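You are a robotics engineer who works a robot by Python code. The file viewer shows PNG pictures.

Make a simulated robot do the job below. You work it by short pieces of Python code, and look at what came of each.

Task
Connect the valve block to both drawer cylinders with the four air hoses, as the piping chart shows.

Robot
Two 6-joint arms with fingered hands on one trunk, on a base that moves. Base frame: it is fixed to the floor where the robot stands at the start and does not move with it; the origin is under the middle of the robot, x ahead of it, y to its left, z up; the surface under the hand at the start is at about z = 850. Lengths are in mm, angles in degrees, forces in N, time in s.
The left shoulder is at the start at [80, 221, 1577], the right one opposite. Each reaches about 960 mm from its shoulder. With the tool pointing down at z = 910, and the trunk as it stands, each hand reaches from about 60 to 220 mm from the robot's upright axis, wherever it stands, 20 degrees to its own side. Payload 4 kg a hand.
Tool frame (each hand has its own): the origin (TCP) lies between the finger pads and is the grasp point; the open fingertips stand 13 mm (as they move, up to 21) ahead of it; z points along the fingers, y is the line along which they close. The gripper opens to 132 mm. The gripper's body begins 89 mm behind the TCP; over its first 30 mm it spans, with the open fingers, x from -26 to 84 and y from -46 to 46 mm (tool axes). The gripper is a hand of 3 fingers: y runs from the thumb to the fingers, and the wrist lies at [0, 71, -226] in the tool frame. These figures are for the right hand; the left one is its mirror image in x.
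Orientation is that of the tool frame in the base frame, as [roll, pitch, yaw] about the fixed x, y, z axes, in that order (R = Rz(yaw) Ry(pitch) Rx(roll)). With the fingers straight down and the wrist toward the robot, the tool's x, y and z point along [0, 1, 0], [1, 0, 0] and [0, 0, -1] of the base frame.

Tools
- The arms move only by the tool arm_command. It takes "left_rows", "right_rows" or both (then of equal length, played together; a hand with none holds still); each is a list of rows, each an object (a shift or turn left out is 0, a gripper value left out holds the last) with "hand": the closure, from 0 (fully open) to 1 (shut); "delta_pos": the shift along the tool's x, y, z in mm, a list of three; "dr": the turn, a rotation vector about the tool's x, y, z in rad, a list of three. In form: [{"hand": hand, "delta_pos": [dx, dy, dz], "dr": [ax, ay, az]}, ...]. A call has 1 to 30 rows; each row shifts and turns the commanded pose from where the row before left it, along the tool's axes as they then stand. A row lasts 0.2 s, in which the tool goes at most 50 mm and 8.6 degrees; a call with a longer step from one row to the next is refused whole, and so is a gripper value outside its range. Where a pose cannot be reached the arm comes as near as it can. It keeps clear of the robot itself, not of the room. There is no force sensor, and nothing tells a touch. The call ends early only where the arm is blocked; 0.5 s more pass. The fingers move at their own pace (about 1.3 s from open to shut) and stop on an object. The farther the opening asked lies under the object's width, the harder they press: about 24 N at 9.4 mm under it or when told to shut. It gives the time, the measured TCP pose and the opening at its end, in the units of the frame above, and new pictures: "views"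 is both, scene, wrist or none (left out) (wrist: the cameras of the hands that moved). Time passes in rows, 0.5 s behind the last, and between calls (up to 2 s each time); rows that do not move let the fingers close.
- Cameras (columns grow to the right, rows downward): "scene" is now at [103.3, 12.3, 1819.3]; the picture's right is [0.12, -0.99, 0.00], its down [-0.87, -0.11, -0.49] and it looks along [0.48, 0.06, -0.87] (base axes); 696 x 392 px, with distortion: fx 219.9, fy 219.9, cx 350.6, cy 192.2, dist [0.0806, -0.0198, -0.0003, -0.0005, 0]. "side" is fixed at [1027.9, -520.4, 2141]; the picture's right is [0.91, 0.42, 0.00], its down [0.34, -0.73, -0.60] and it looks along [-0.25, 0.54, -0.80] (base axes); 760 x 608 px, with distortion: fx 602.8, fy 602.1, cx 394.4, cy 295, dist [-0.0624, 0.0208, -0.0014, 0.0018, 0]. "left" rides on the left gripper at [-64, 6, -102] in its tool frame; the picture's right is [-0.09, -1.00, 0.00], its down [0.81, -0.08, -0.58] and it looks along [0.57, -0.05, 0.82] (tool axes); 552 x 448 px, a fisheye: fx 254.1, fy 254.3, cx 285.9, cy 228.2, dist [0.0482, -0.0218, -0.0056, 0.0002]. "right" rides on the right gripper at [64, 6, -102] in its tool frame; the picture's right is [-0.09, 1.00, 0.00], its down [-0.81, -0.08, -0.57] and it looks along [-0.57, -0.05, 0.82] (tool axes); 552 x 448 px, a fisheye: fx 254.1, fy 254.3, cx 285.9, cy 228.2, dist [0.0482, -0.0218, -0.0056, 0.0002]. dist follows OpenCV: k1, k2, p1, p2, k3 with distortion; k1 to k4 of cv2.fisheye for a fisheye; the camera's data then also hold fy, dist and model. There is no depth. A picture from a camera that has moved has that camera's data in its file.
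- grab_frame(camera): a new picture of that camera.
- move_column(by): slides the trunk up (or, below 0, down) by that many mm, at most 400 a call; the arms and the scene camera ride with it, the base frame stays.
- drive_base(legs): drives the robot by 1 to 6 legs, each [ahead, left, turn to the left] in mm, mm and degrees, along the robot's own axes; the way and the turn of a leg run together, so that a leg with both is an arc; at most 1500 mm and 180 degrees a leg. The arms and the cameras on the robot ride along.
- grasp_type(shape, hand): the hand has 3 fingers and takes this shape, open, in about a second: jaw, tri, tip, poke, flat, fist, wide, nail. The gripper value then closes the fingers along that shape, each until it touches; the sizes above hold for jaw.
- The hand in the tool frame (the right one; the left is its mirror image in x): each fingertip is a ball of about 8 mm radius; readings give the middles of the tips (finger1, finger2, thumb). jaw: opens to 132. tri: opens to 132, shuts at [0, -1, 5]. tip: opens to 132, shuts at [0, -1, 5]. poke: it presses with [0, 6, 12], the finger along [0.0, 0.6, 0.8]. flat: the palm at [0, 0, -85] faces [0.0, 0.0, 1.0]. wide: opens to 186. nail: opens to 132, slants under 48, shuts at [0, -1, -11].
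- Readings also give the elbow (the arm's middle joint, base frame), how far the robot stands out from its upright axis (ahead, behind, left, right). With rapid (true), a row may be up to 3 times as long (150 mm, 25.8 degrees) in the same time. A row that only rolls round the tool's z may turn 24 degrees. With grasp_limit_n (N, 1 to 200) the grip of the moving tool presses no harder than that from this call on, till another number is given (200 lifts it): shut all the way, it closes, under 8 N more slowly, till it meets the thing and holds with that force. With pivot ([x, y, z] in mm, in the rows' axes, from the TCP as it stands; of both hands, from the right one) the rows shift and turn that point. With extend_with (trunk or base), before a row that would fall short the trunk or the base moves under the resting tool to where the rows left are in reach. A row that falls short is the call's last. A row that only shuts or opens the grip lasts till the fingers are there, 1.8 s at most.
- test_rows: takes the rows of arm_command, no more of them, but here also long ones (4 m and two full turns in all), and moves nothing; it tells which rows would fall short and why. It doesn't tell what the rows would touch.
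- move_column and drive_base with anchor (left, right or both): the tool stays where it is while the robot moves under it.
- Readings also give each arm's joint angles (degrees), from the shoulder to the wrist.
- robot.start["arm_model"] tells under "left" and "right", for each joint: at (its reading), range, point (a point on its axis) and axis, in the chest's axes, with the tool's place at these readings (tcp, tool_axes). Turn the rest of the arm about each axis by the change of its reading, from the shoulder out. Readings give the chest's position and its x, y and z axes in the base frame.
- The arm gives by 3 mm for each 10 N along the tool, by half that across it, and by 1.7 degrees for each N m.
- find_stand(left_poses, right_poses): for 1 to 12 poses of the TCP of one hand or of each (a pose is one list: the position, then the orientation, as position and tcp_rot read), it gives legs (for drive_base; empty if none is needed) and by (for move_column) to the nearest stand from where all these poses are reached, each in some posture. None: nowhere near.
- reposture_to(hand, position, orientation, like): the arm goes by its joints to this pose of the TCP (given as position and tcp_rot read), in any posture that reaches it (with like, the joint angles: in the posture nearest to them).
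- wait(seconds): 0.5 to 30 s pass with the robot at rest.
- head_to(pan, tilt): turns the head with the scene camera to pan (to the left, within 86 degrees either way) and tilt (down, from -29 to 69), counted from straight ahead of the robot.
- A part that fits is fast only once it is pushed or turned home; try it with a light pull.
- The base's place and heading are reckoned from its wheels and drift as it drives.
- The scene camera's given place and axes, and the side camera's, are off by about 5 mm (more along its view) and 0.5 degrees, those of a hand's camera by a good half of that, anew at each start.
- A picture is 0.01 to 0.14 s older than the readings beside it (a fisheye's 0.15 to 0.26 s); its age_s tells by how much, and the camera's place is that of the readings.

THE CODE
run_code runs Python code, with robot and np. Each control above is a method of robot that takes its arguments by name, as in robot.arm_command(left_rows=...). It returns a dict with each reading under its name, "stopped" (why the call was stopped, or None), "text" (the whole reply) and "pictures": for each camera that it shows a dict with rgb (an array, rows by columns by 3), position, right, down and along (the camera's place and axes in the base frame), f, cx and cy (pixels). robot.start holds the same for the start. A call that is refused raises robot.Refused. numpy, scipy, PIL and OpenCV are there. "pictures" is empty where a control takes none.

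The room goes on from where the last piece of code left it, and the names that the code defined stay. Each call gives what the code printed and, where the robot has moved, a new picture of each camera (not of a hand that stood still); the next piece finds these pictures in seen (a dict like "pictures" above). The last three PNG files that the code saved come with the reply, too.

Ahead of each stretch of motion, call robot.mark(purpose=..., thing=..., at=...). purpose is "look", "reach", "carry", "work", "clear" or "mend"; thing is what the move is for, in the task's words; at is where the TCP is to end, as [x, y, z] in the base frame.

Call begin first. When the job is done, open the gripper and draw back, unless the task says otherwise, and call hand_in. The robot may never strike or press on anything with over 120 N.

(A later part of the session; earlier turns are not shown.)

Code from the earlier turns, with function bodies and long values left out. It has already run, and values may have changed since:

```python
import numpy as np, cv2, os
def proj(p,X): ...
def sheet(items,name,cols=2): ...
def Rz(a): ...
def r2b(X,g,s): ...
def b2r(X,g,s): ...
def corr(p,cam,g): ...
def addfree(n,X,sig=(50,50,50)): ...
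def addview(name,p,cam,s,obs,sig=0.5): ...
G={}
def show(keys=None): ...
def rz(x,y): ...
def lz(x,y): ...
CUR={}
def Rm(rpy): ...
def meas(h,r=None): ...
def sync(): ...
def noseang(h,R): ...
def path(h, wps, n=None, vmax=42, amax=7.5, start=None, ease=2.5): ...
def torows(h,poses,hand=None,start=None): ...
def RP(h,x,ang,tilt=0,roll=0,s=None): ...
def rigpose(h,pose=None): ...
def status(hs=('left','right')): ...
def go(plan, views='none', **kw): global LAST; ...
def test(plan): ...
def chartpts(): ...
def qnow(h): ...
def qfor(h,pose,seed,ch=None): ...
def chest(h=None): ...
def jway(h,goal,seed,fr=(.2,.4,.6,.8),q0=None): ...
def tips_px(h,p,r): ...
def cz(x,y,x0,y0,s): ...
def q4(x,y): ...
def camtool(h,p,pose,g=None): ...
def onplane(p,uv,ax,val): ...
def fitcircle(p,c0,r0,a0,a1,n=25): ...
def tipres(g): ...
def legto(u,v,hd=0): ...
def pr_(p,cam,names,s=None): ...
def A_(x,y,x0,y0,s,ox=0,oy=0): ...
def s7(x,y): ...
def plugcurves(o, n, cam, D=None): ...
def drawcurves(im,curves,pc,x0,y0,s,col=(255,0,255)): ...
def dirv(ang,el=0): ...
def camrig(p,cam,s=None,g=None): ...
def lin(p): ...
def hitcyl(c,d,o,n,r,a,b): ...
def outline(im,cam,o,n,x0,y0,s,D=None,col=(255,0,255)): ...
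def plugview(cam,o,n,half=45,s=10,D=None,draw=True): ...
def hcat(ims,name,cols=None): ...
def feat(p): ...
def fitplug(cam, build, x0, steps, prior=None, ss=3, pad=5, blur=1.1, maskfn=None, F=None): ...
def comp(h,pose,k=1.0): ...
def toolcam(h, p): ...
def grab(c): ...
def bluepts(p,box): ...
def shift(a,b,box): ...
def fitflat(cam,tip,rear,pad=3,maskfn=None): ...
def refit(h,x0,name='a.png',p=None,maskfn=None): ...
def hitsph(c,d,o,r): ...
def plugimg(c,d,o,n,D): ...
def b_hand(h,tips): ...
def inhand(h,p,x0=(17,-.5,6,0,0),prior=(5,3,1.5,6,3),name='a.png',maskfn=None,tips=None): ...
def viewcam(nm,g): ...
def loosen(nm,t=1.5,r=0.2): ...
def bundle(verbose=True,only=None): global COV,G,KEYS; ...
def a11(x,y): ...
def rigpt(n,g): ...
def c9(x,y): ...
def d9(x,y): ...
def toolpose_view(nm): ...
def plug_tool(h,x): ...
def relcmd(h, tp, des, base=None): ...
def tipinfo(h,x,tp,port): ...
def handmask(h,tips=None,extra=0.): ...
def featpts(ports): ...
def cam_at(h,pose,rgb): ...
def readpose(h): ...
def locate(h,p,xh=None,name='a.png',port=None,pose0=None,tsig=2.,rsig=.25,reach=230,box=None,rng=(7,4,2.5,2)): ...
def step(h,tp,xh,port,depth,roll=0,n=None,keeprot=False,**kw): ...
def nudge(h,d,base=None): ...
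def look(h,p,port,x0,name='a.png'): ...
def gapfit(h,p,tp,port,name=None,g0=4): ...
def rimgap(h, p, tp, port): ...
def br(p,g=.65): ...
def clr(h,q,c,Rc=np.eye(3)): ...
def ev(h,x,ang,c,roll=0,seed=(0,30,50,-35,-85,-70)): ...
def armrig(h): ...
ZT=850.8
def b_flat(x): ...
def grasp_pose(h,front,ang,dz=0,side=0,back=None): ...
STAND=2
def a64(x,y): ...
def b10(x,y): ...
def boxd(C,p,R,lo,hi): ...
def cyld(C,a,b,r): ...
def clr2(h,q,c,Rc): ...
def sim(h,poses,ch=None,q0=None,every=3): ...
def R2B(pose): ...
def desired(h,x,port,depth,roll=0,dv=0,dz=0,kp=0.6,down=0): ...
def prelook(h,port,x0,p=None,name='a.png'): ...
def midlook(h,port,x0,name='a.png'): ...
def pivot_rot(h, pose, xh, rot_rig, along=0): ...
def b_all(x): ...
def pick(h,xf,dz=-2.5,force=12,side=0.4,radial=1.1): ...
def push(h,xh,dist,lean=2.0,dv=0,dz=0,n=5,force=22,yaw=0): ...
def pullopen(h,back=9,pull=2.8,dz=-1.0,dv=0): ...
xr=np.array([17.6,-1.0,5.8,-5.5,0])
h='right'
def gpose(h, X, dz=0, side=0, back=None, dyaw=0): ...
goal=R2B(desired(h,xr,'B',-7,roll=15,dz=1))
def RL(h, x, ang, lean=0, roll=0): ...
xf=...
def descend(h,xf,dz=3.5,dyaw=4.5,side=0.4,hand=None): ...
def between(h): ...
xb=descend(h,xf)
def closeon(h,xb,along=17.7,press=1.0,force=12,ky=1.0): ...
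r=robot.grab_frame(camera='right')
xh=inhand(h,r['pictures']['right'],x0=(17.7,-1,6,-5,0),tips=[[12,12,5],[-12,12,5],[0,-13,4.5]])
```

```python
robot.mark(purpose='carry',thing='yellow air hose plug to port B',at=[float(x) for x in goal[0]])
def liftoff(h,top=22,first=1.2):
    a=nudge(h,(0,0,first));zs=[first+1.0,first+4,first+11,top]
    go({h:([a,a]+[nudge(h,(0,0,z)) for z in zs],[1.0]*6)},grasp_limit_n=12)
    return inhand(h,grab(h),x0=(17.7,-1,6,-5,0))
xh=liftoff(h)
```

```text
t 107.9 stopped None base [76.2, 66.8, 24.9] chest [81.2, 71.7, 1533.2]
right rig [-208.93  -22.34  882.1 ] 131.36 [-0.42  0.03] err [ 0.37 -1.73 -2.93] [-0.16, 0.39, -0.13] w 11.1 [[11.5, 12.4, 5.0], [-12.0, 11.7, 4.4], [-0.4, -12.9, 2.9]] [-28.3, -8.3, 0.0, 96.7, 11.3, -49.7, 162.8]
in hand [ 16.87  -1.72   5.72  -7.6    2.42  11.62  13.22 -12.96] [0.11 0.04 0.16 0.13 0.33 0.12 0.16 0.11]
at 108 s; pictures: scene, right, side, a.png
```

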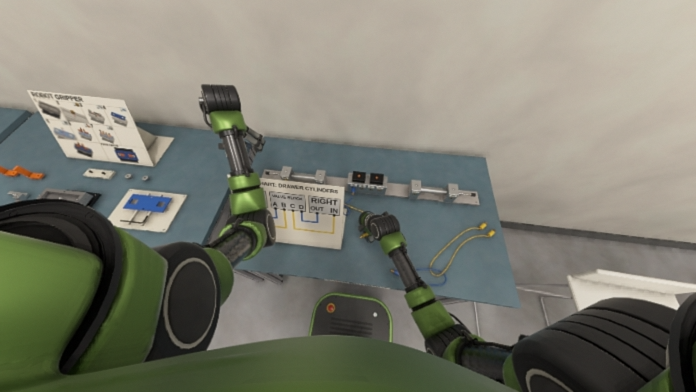

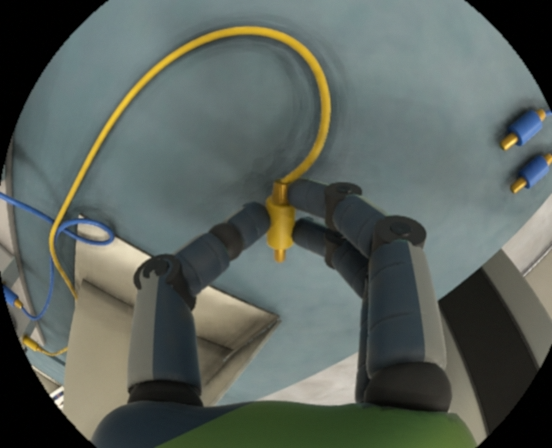

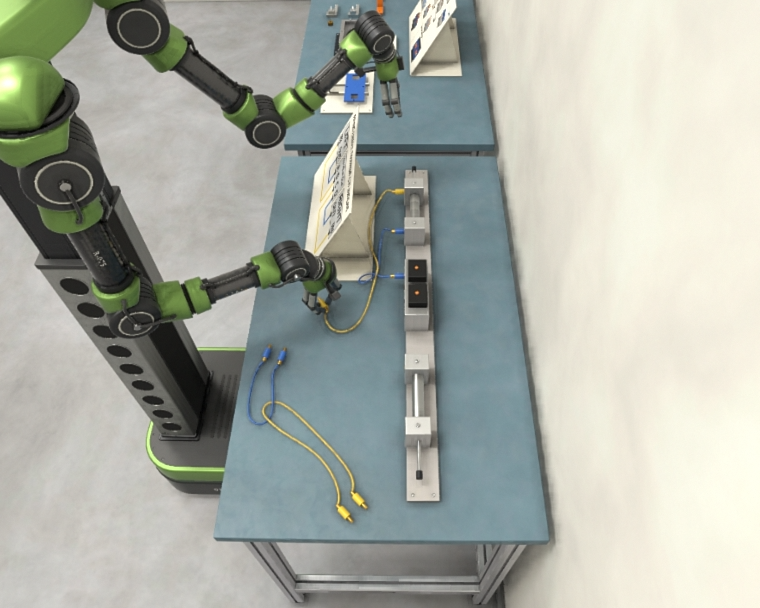

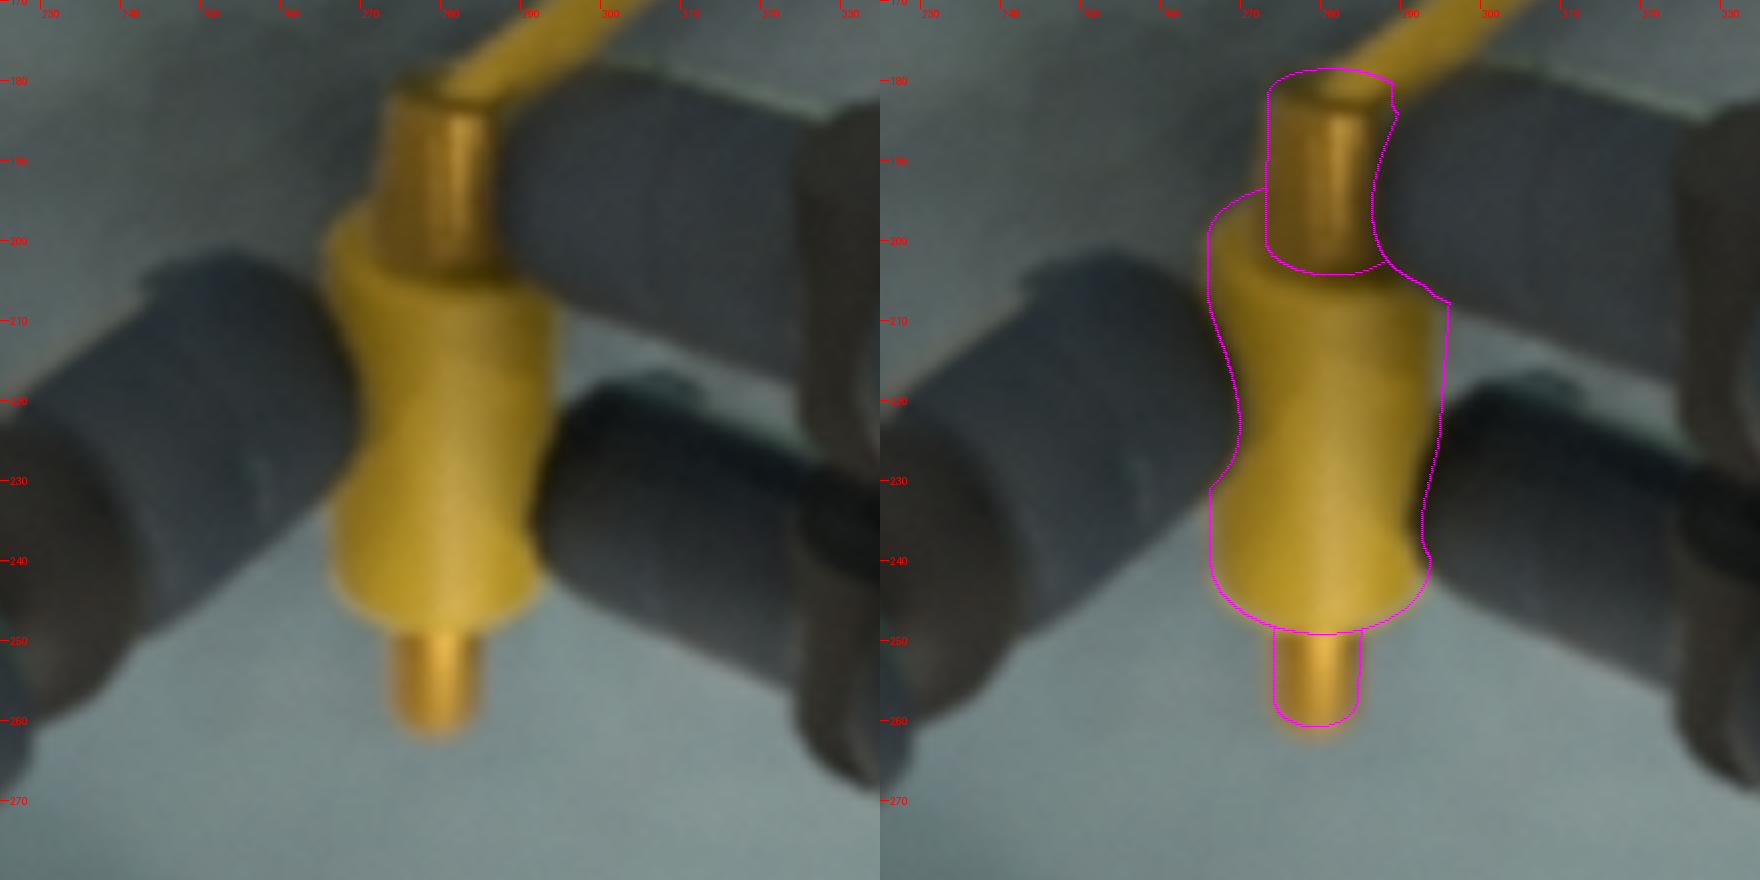

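```python
xh_=np.array(xh);xh_[0]=17.2;xh_[4]=1.0
goal=R2B(desired(h,xh_,'B',-7,roll=15,dz=1));print(rigpose(h,goal))
wc=[RP(h,(-210,-34,903),145,0,0),RL(h,(-218,-80,922),187,10),RL(h,(-190,-135,932),240,28),RL(h,(-135,-125,938),295,26,4),RL(h,(-88,-55,938),340,10,13),RP(h,(-56,6,926),362,0,15),goal]
plc=path(h,wc,vmax=36,amax=8.5,ease=1.6);print(len(plc));sim(h,plc,every=2)
if len(plc)<=30: test({h:(plc,)})
```

```text
(array([-37.44,  17.99, 908.05]), np.float64(7.19), array([ 0.6 , 14.87]))
30
0 [-209.  -24.  891.] [-28.  -8.  98.  14. -52. 158.] err 0.0 chart hand 44
2 [-211.  -41.  908.] [-22.  -9. 102.  27. -61. 134.] err 0.0 chart hand 57
4 [-215.  -60.  916.] [-18. -11. 104.  34. -70. 113.] err 0.0 chart hand 78
6 [-218.  -78.  921.] [-14. -11. 106.  37. -80.  94.] err 0.0 chart hand 99
8 [-215.  -96.  925.] [-13. -11. 107.  35. -89.  79.] err 0.0 chart hand 112
10 [-207. -116.  929.] [-11. -11. 108.  30. -95.  62.] err 0.0 chart hand 133
12 [-195. -131.  931.] [ -10.  -11.  108.   23. -100.   45.] err 0.0 chart cam 138
14 [-181. -137.  933.] [ -11.   -9.  107.   15. -105.   31.] err 0.0 chart cam 137
16 [-163. -137.  936.] [ -14.   -5.  104.    5. -109.   17.] err 0.0 chart cam 135
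18 [-145. -131.  938.] [ -17.   -2.  101.   -5. -110.    3.] err 0.0 chart cam 127
20 [-130. -120.  938.] [ -19.    0.   98.  -14. -110.  -12.] err 0.0 chart cam 123
22 [-114.  -98.  938.] [ -20.    5.   93.  -19. -109.  -28.] err 0.0 chart cam 119
24 [-95. -68. 938.] [ -23.   10.   86.  -23. -107.  -43.] err 0.0 chart wr 96
26 [-75. -30. 936.] [ -25.   18.   75.  -24. -103.  -57.] err 0.0 chart hand 79
28 [-47.  13. 918.] [-27.  29.  56. -24. -93. -68.] err 0.0 chart wr 57
29 [-37.  18. 908.] [-27.  31.  51. -24. -89. -68.] err 0.0 chart wr 52
every row is in reach
right fingertips at the last pose, as now bent (base frame): [[589.0, 341.0, 904.0], [609.0, 354.0, 905.0], [612.0, 327.0, 900.0]]
at 110 s; pictures: scene, side
```

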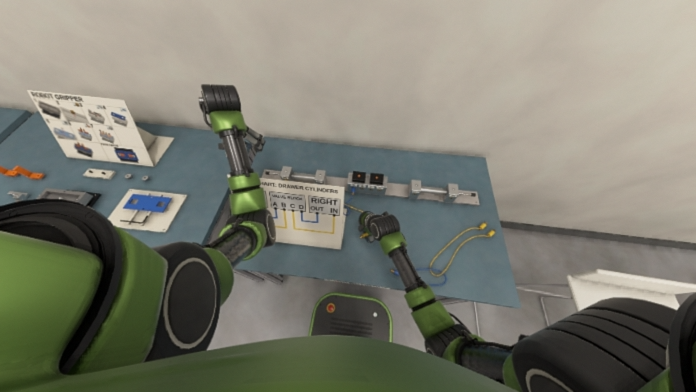

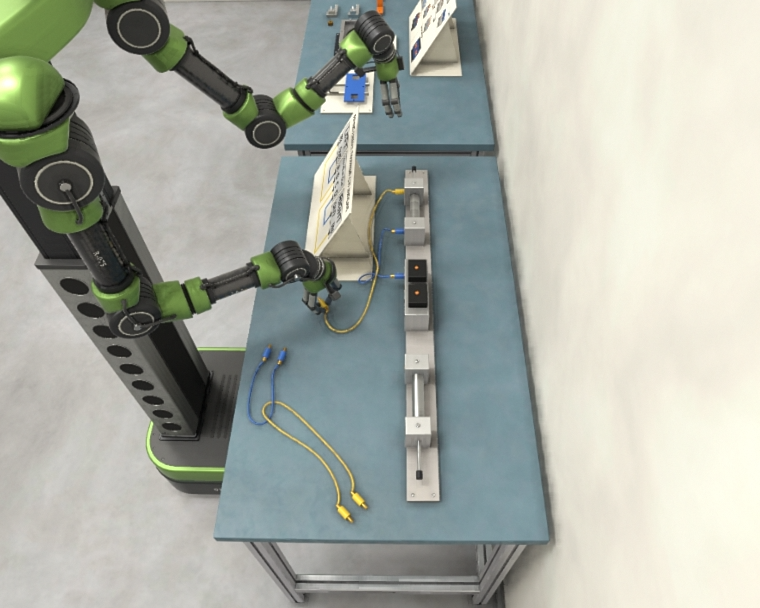

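```python
goal=R2B(desired(h,xh_,'B',-8,roll=15,dz=1))
plc=path(h,wc[:-1]+[goal],vmax=36,amax=8.5,ease=1.6,n=30)
robot.mark(purpose='carry',thing='yellow air hose plug to port B',at=[float(x) for x in goal[0]])
go({h:(plc,)},grasp_limit_n=12)
xh,tp=prelook(h,'B',xh_)
```

```text
t 116.9 stopped None base [76.2, 66.8, 24.9] chest [83.4, 72.1, 1533.4]
right rig [-39.68  16.54 907.2 ] 6.86 [ 0.25 14.87] err [-0.51 -1.84 -0.85] [-0.18, 0.4, -0.32] w 10.6 [[11.5, 12.4, 5.0], [-12.0, 11.7, 4.4], [-0.4, -12.9, 2.9]] [-26.6, 29.8, 0.0, 52.7, -24.2, -89.3, -68.1]
in hand [ 17.13  -1.53   6.29  -7.12   0.48  11.85  11.9  -12.69] [0.08 0.04 0.1  0.12 0.25 0.07 0.11 0.07]
locate: n 67 med err 0.13 shift [ 0.66  0.12 -0.01  0.15  0.04 -0.29  0.02] sig [0.41 0.09 0.37] {'A': 0, 'B': 33, 'C': 17, 'D': 0, 'Lo.port': 17}
tool [-39.02  16.66 907.19] read [-39.68  16.54 907.2 ]
tip - port [-8.71 -1.24 -0.47] plug yaw -0.2 up -0.2 front finger u -20.7
at 117 s; pictures: scene, right, side, a.png
```

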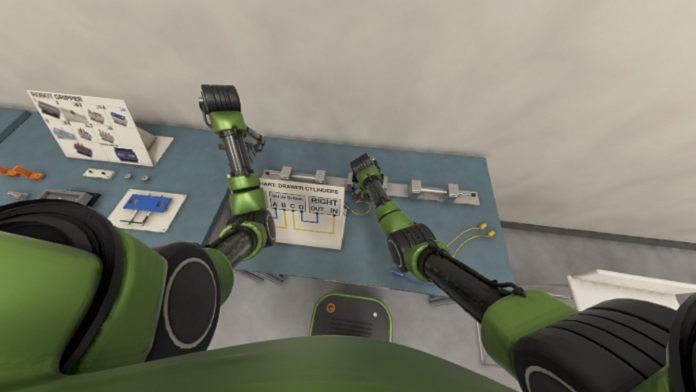

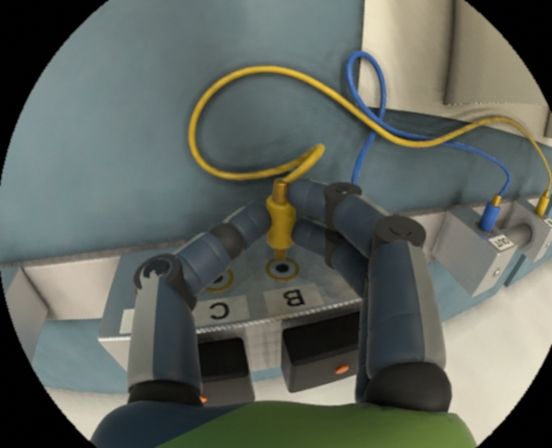

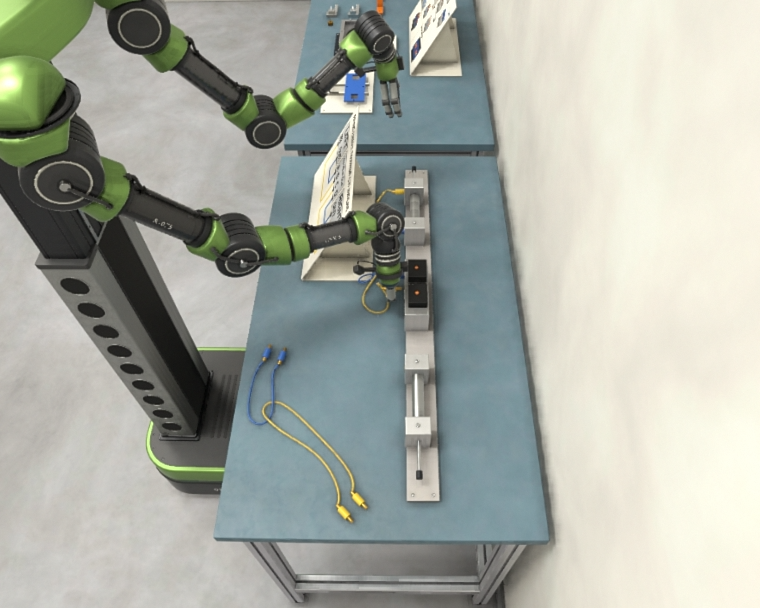

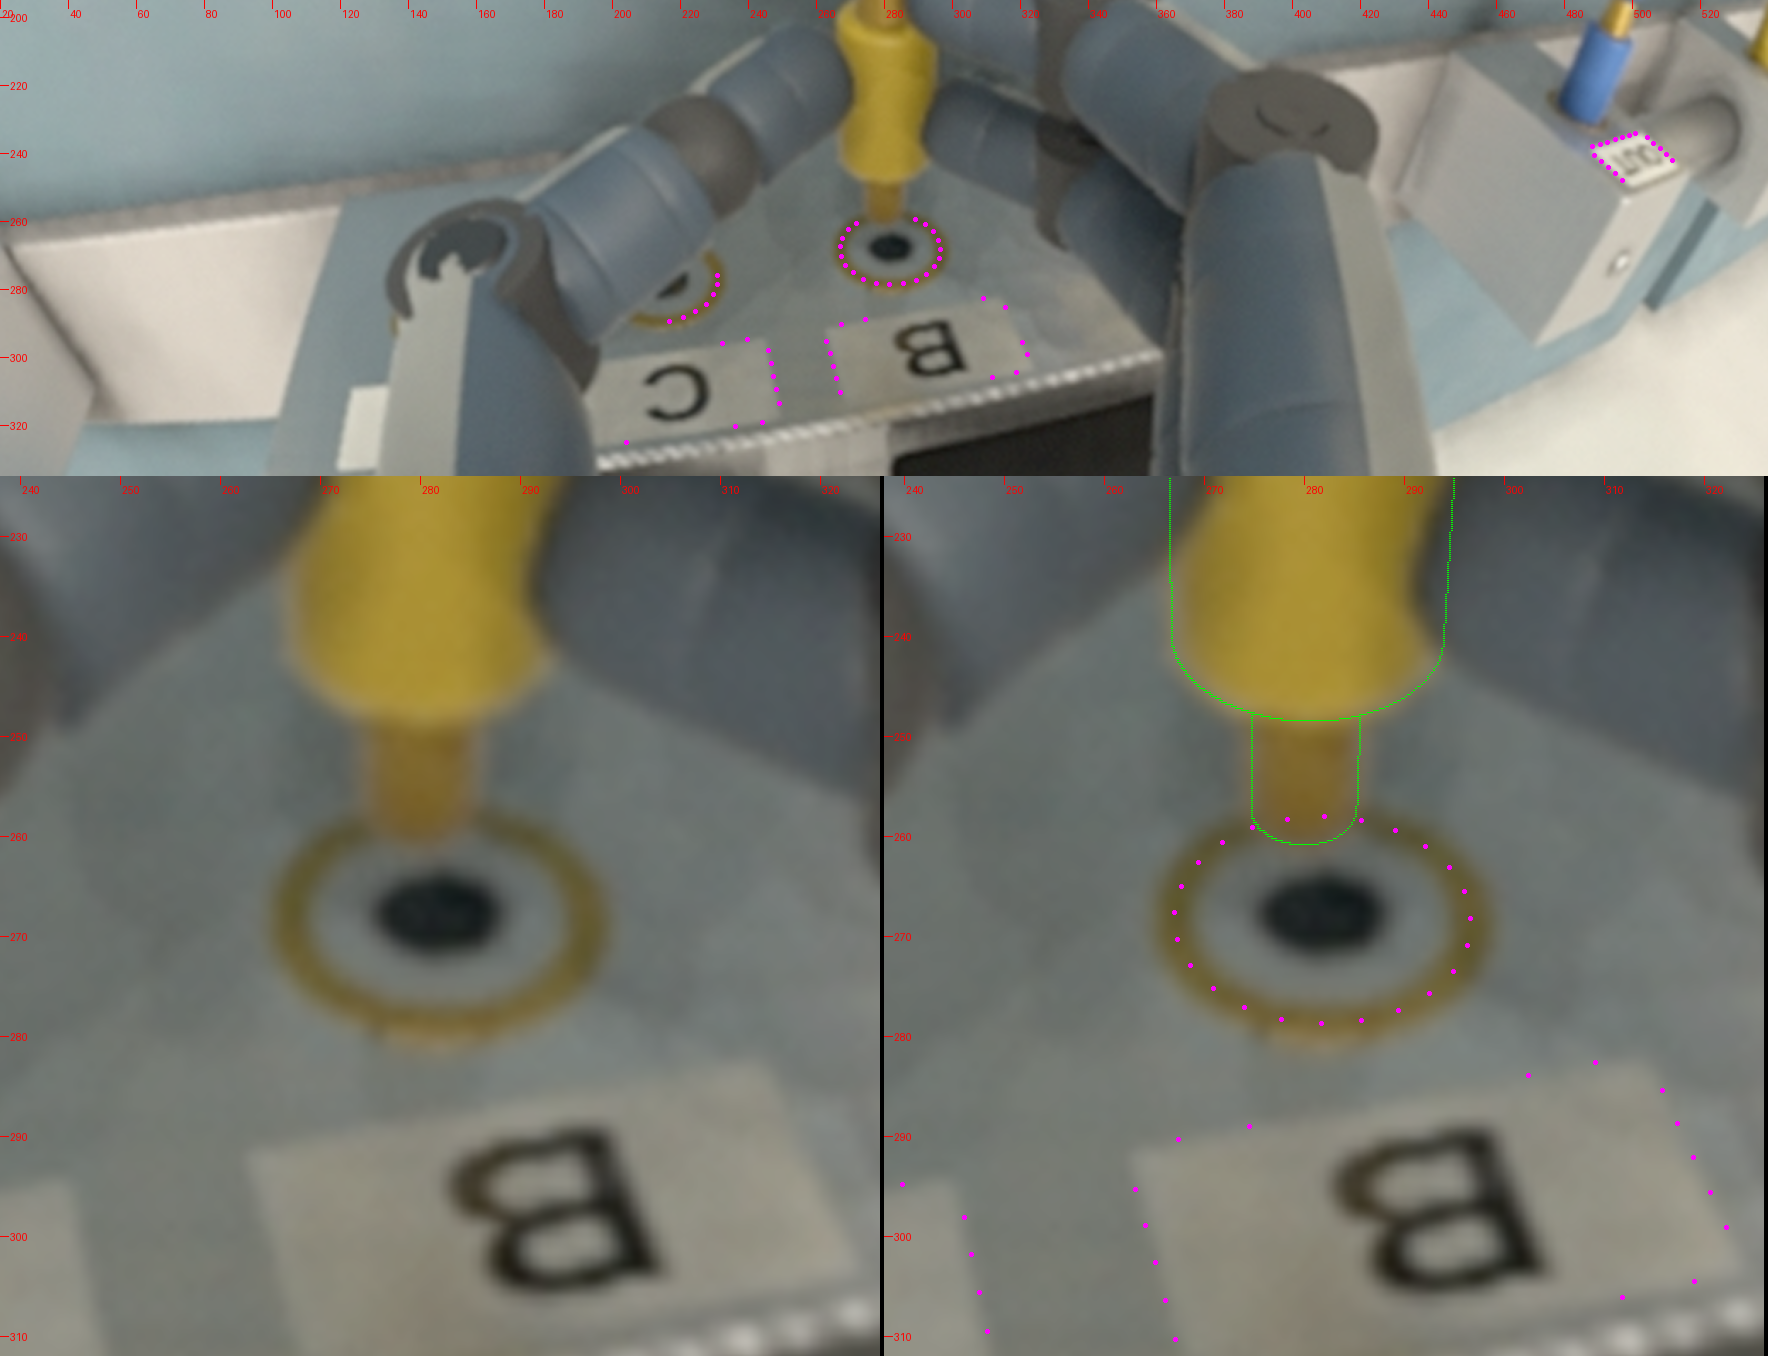

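```python
robot.mark(purpose='work',thing='push the yellow plug into port B',at=[float(x) for x in R2B(desired(h,xh,'B',13,roll=15))[0]])
c1=relcmd(h,tp,desired(h,xh,'B',-1.3,roll=15,dz=0.2))
go({h:(path(h,[c1],n=2,ease=1),)})
xh,tp=prelook(h,'B',xh)
```

```text
t 117.9 stopped None base [76.2, 66.8, 24.9] chest [83.2, 72.1, 1533.4]
right rig [-31.91  17.09 906.6 ] 7.36 [ 0.62 14.84] err [ 0.06 -2.22 -2.09] [0.12, 0.06, -0.07] w 10.6 [[11.5, 12.4, 5.0], [-12.0, 11.7, 4.4], [-0.4, -12.9, 2.9]] [-26.3, 31.4, 0.0, 50.0, -24.6, -87.7, -68.0]
in hand [ 17.52  -1.59   6.39  -7.16   0.8   11.84  11.97 -12.62] [0.08 0.04 0.1  0.11 0.24 0.06 0.1  0.07]
locate: n 68 med err 0.22 shift [ 3.01  1.03 -0.71  0.25  0.11 -0.38 -0.03] sig [0.16 0.1  0.21] {'A': 0, 'B': 28, 'C': 7, 'D': 16, 'Lo.port': 17}
tool [-28.9   18.13 905.89] read [-31.91  17.09 906.6 ]
tip - port [ 1.85  0.47 -1.7 ] plug yaw 0.3 up -0.1 front finger u -10.7
at 118 s; pictures: scene, right, side, a.png
```

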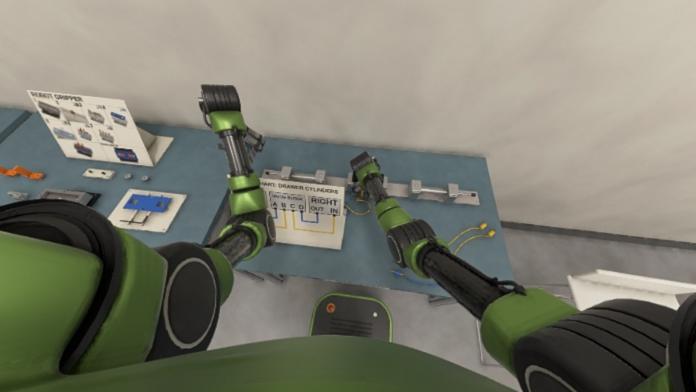

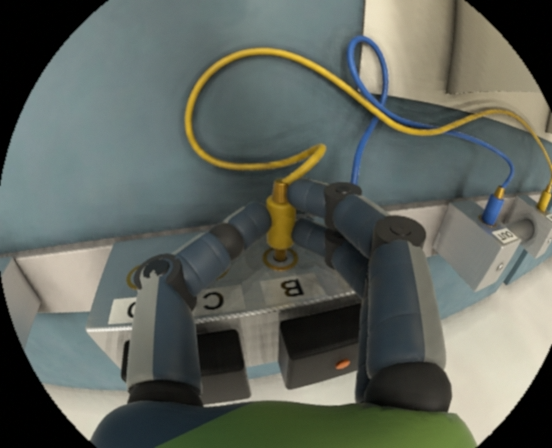

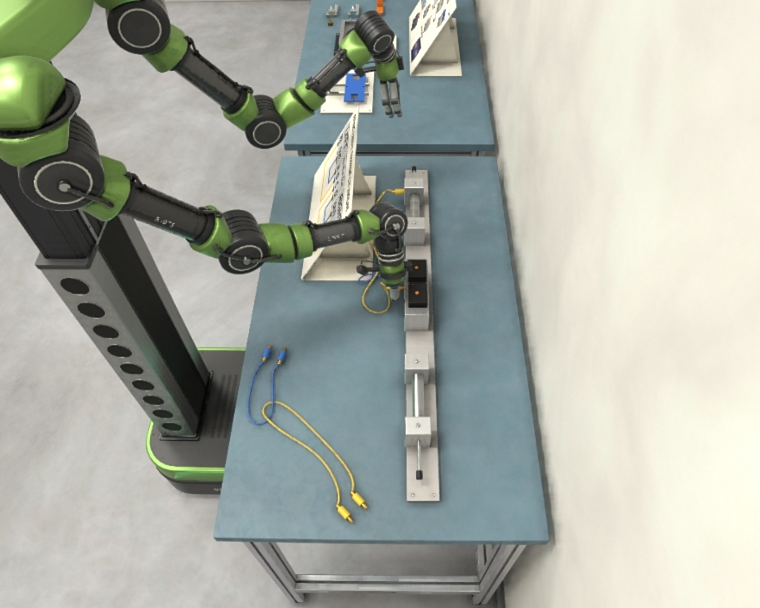

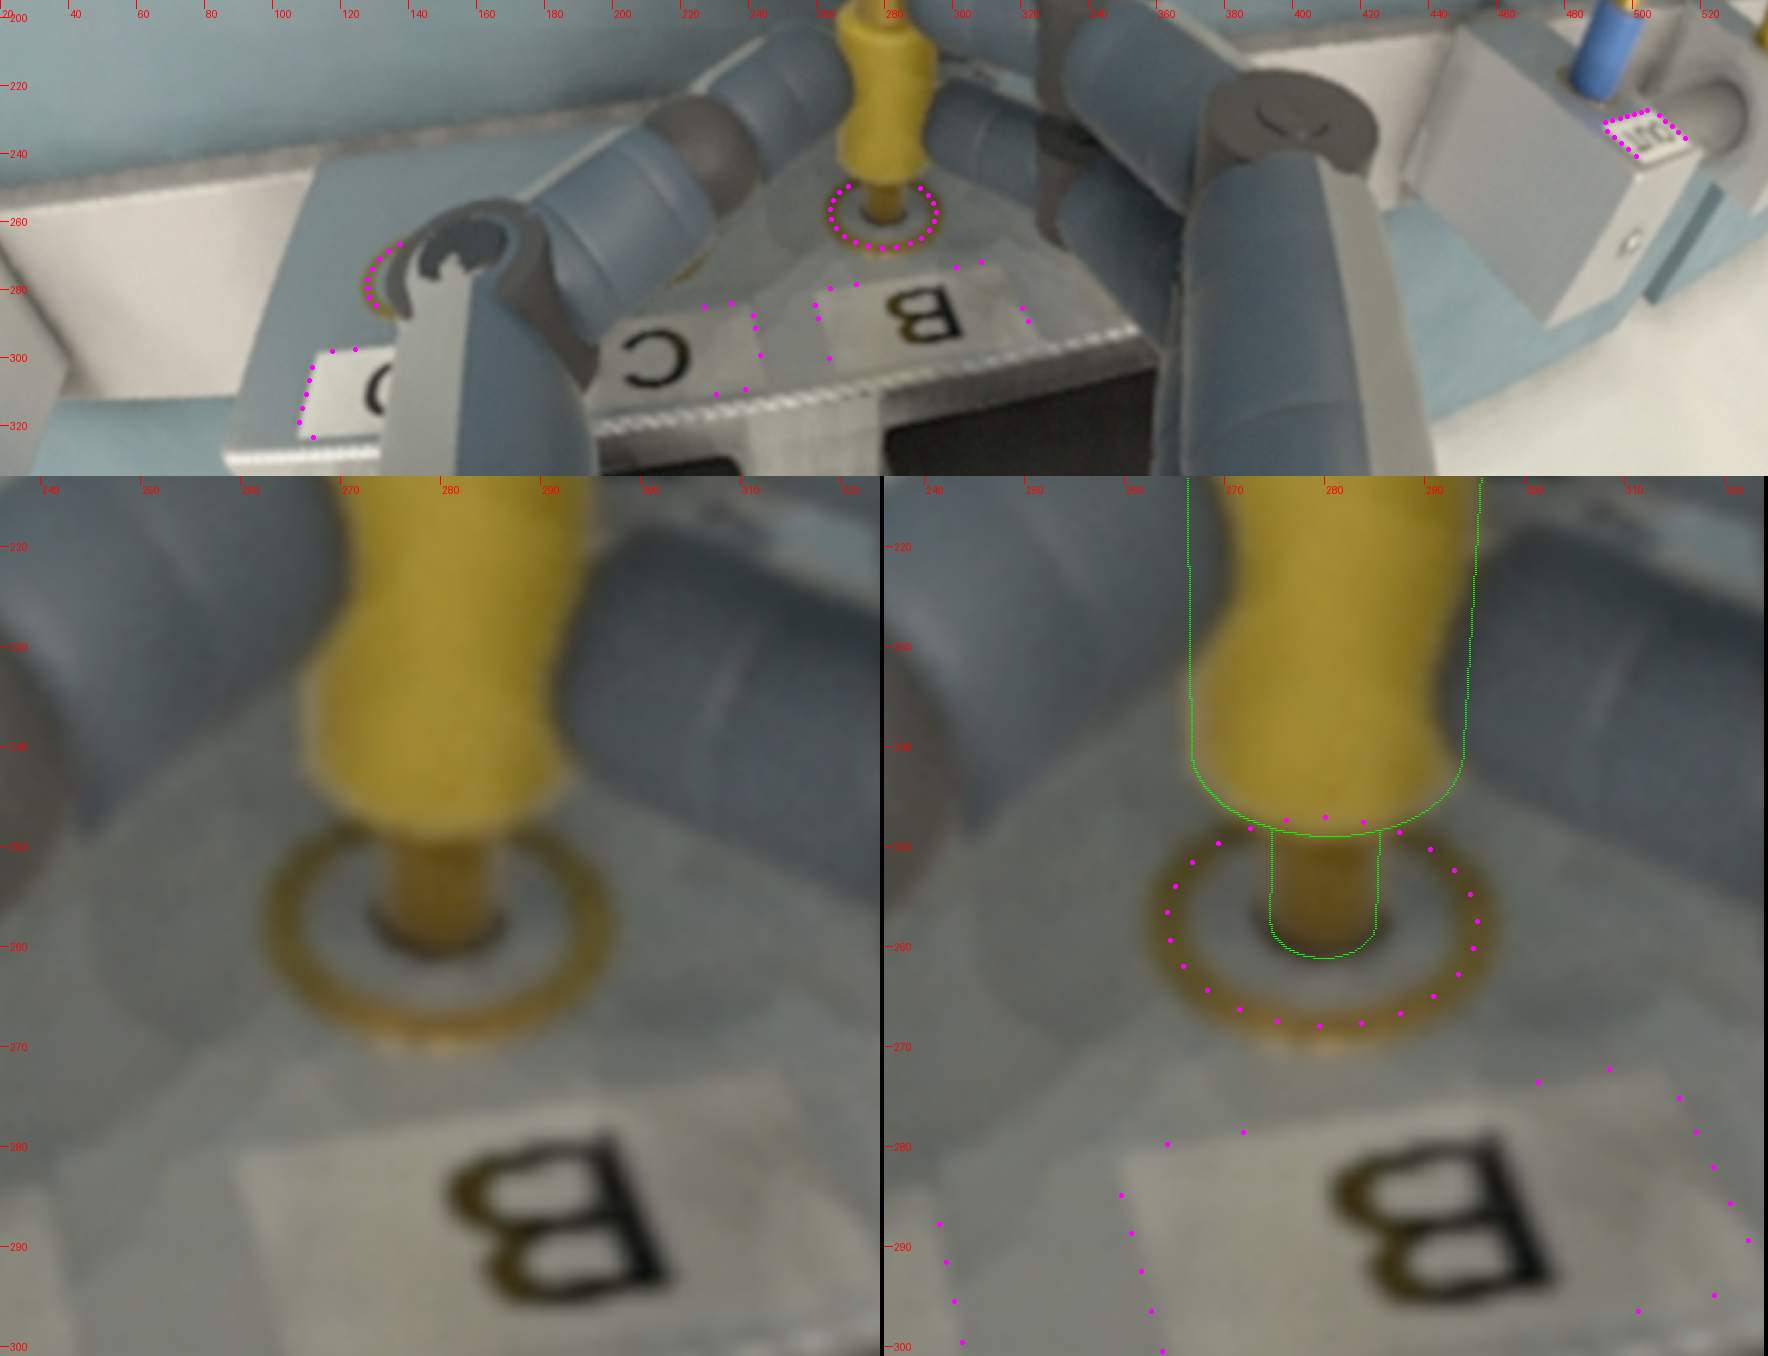

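```python
c1=nudge(h,(2,-0.1,0.6));c2=nudge(h,(5,-0.1,0.9))
go({h:([c1,c2],)})
xh,tp=midlook(h,'B',xh)
```

```text
t 118.8 stopped None base [76.1, 66.8, 24.9] chest [82.4, 72.0, 1529.9]
right rig [-27.66  18.85 906.7 ] 7.36 [ 0.33 14.8 ] err [-1.41 -0.85 -2.89] [-0.04, 0.31, -0.07] w 10.5 [[11.5, 12.4, 5.0], [-12.0, 11.7, 4.4], [-0.4, -12.9, 2.9]] [-26.2, 32.3, 0.0, 48.9, -24.5, -87.8, -68.2]
in hand [ 17.11  -1.82   5.75  -7.73  -0.09  11.92  11.84 -12.4 ] [0.08 0.06 0.1  0.16 0.24 0.07 0.12 0.08]
locate: n 65 med err 0.21 shift [ 1.4  -0.79 -0.25  0.24  0.08 -0.15 -0.01] sig [0.15 0.1  0.2 ] {'A': 0, 'B': 28, 'C': 2, 'D': 18, 'Lo.port': 17}
tool [-26.26  18.07 906.45] read [-27.66  18.85 906.7 ] rim 2.9
tip - port [ 4.07 -0.09 -0.58] plug yaw -0.3 up 0.3 front finger u -8.1
at 119 s; pictures: scene, side, a.png
```

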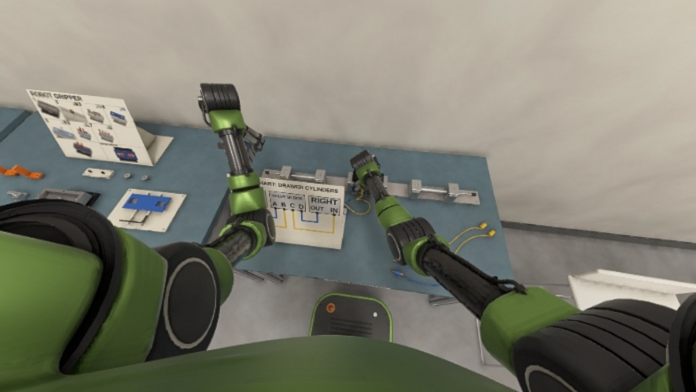

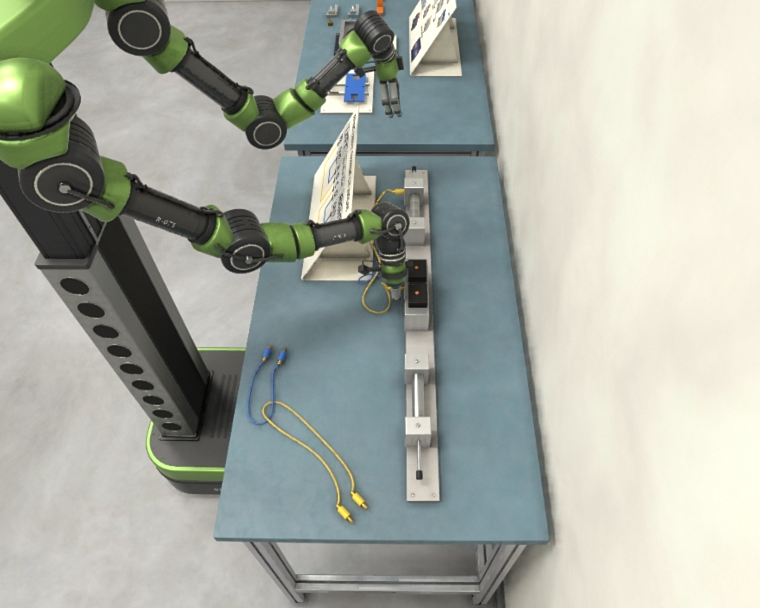

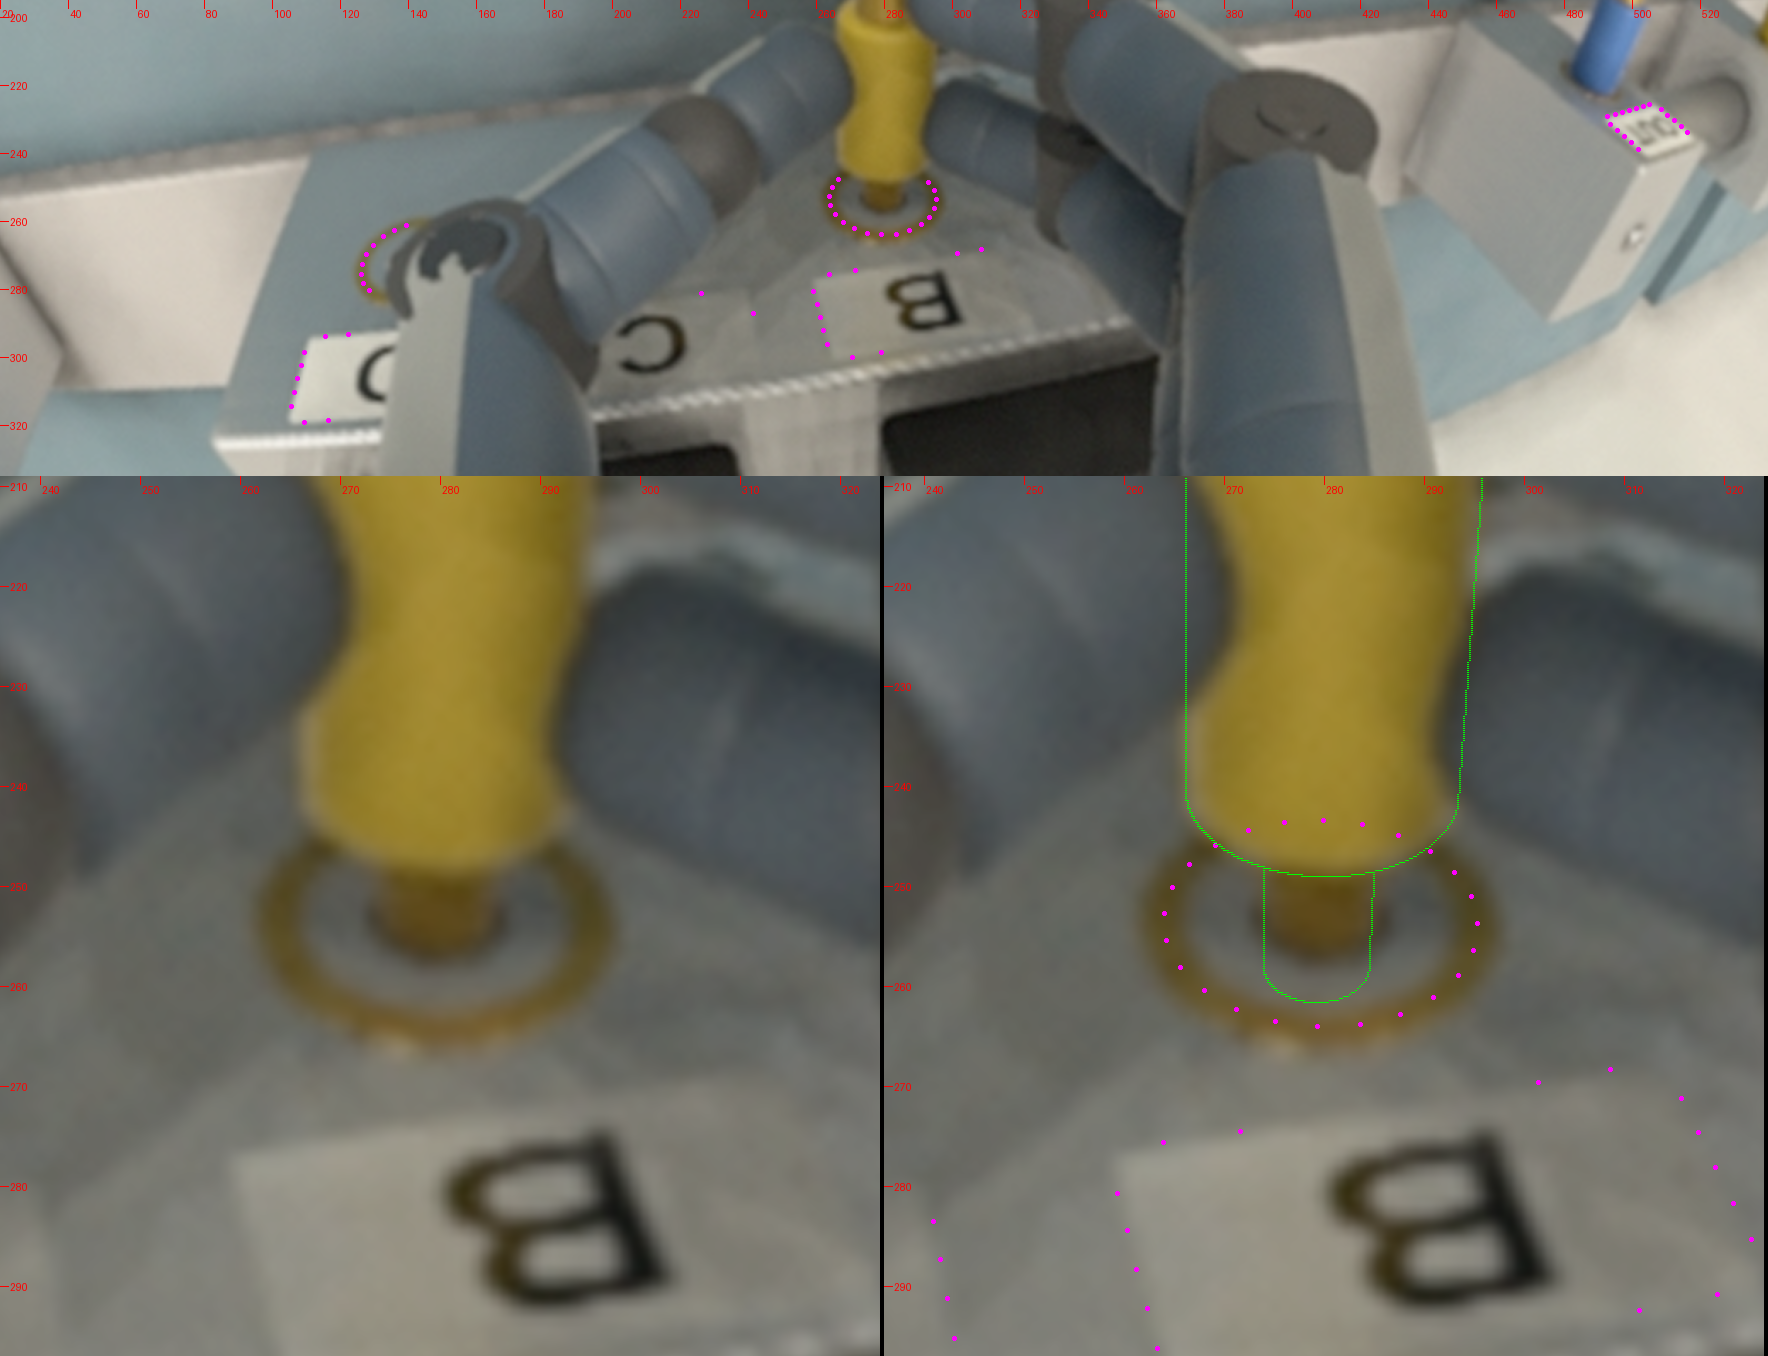

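```python
push(h,xh,15.5,lean=0.7,dv=0,dz=0.2)
xh2,tp=midlook(h,'B',xh)
```

```text
t 120.4 stopped None base [76.0, 66.8, 24.9] chest [79.1, 69.5, 1530.7]
right rig [-17.08  17.86 905.7 ] 7.66 [ 0.58 14.55] err [-5.38 -3.81 -3.88] [-0.43, 0.53, 0.22] w 10.7 [[11.5, 12.4, 5.0], [-12.0, 11.7, 4.4], [-0.5, -12.0, 2.8]] [-25.7, 35.1, 0.0, 43.9, -24.9, -85.5, -67.9]
in hand [ 16.8   -2.34   5.54  -9.98  -0.36  11.63  11.86 -10.71] [0.09 0.08 0.11 0.21 0.24 0.09 0.14 0.09]
locate: n 58 med err 0.15 shift [ 1.25 -0.14  0.3   0.28  0.12 -0.24 -0.03] sig [0.17 0.12 0.2 ] {'A': 0, 'B': 12, 'C': 1, 'D': 28, 'Lo.port': 17}
tool [-15.83  17.72 906.  ] read [-17.08  17.86 905.7 ] rim 10.2
tip - port [14.27 -1.46 -0.91] plug yaw -2.3 up 0.3 front finger u 2.3
at 120 s; pictures: scene, right, side, a.png
```

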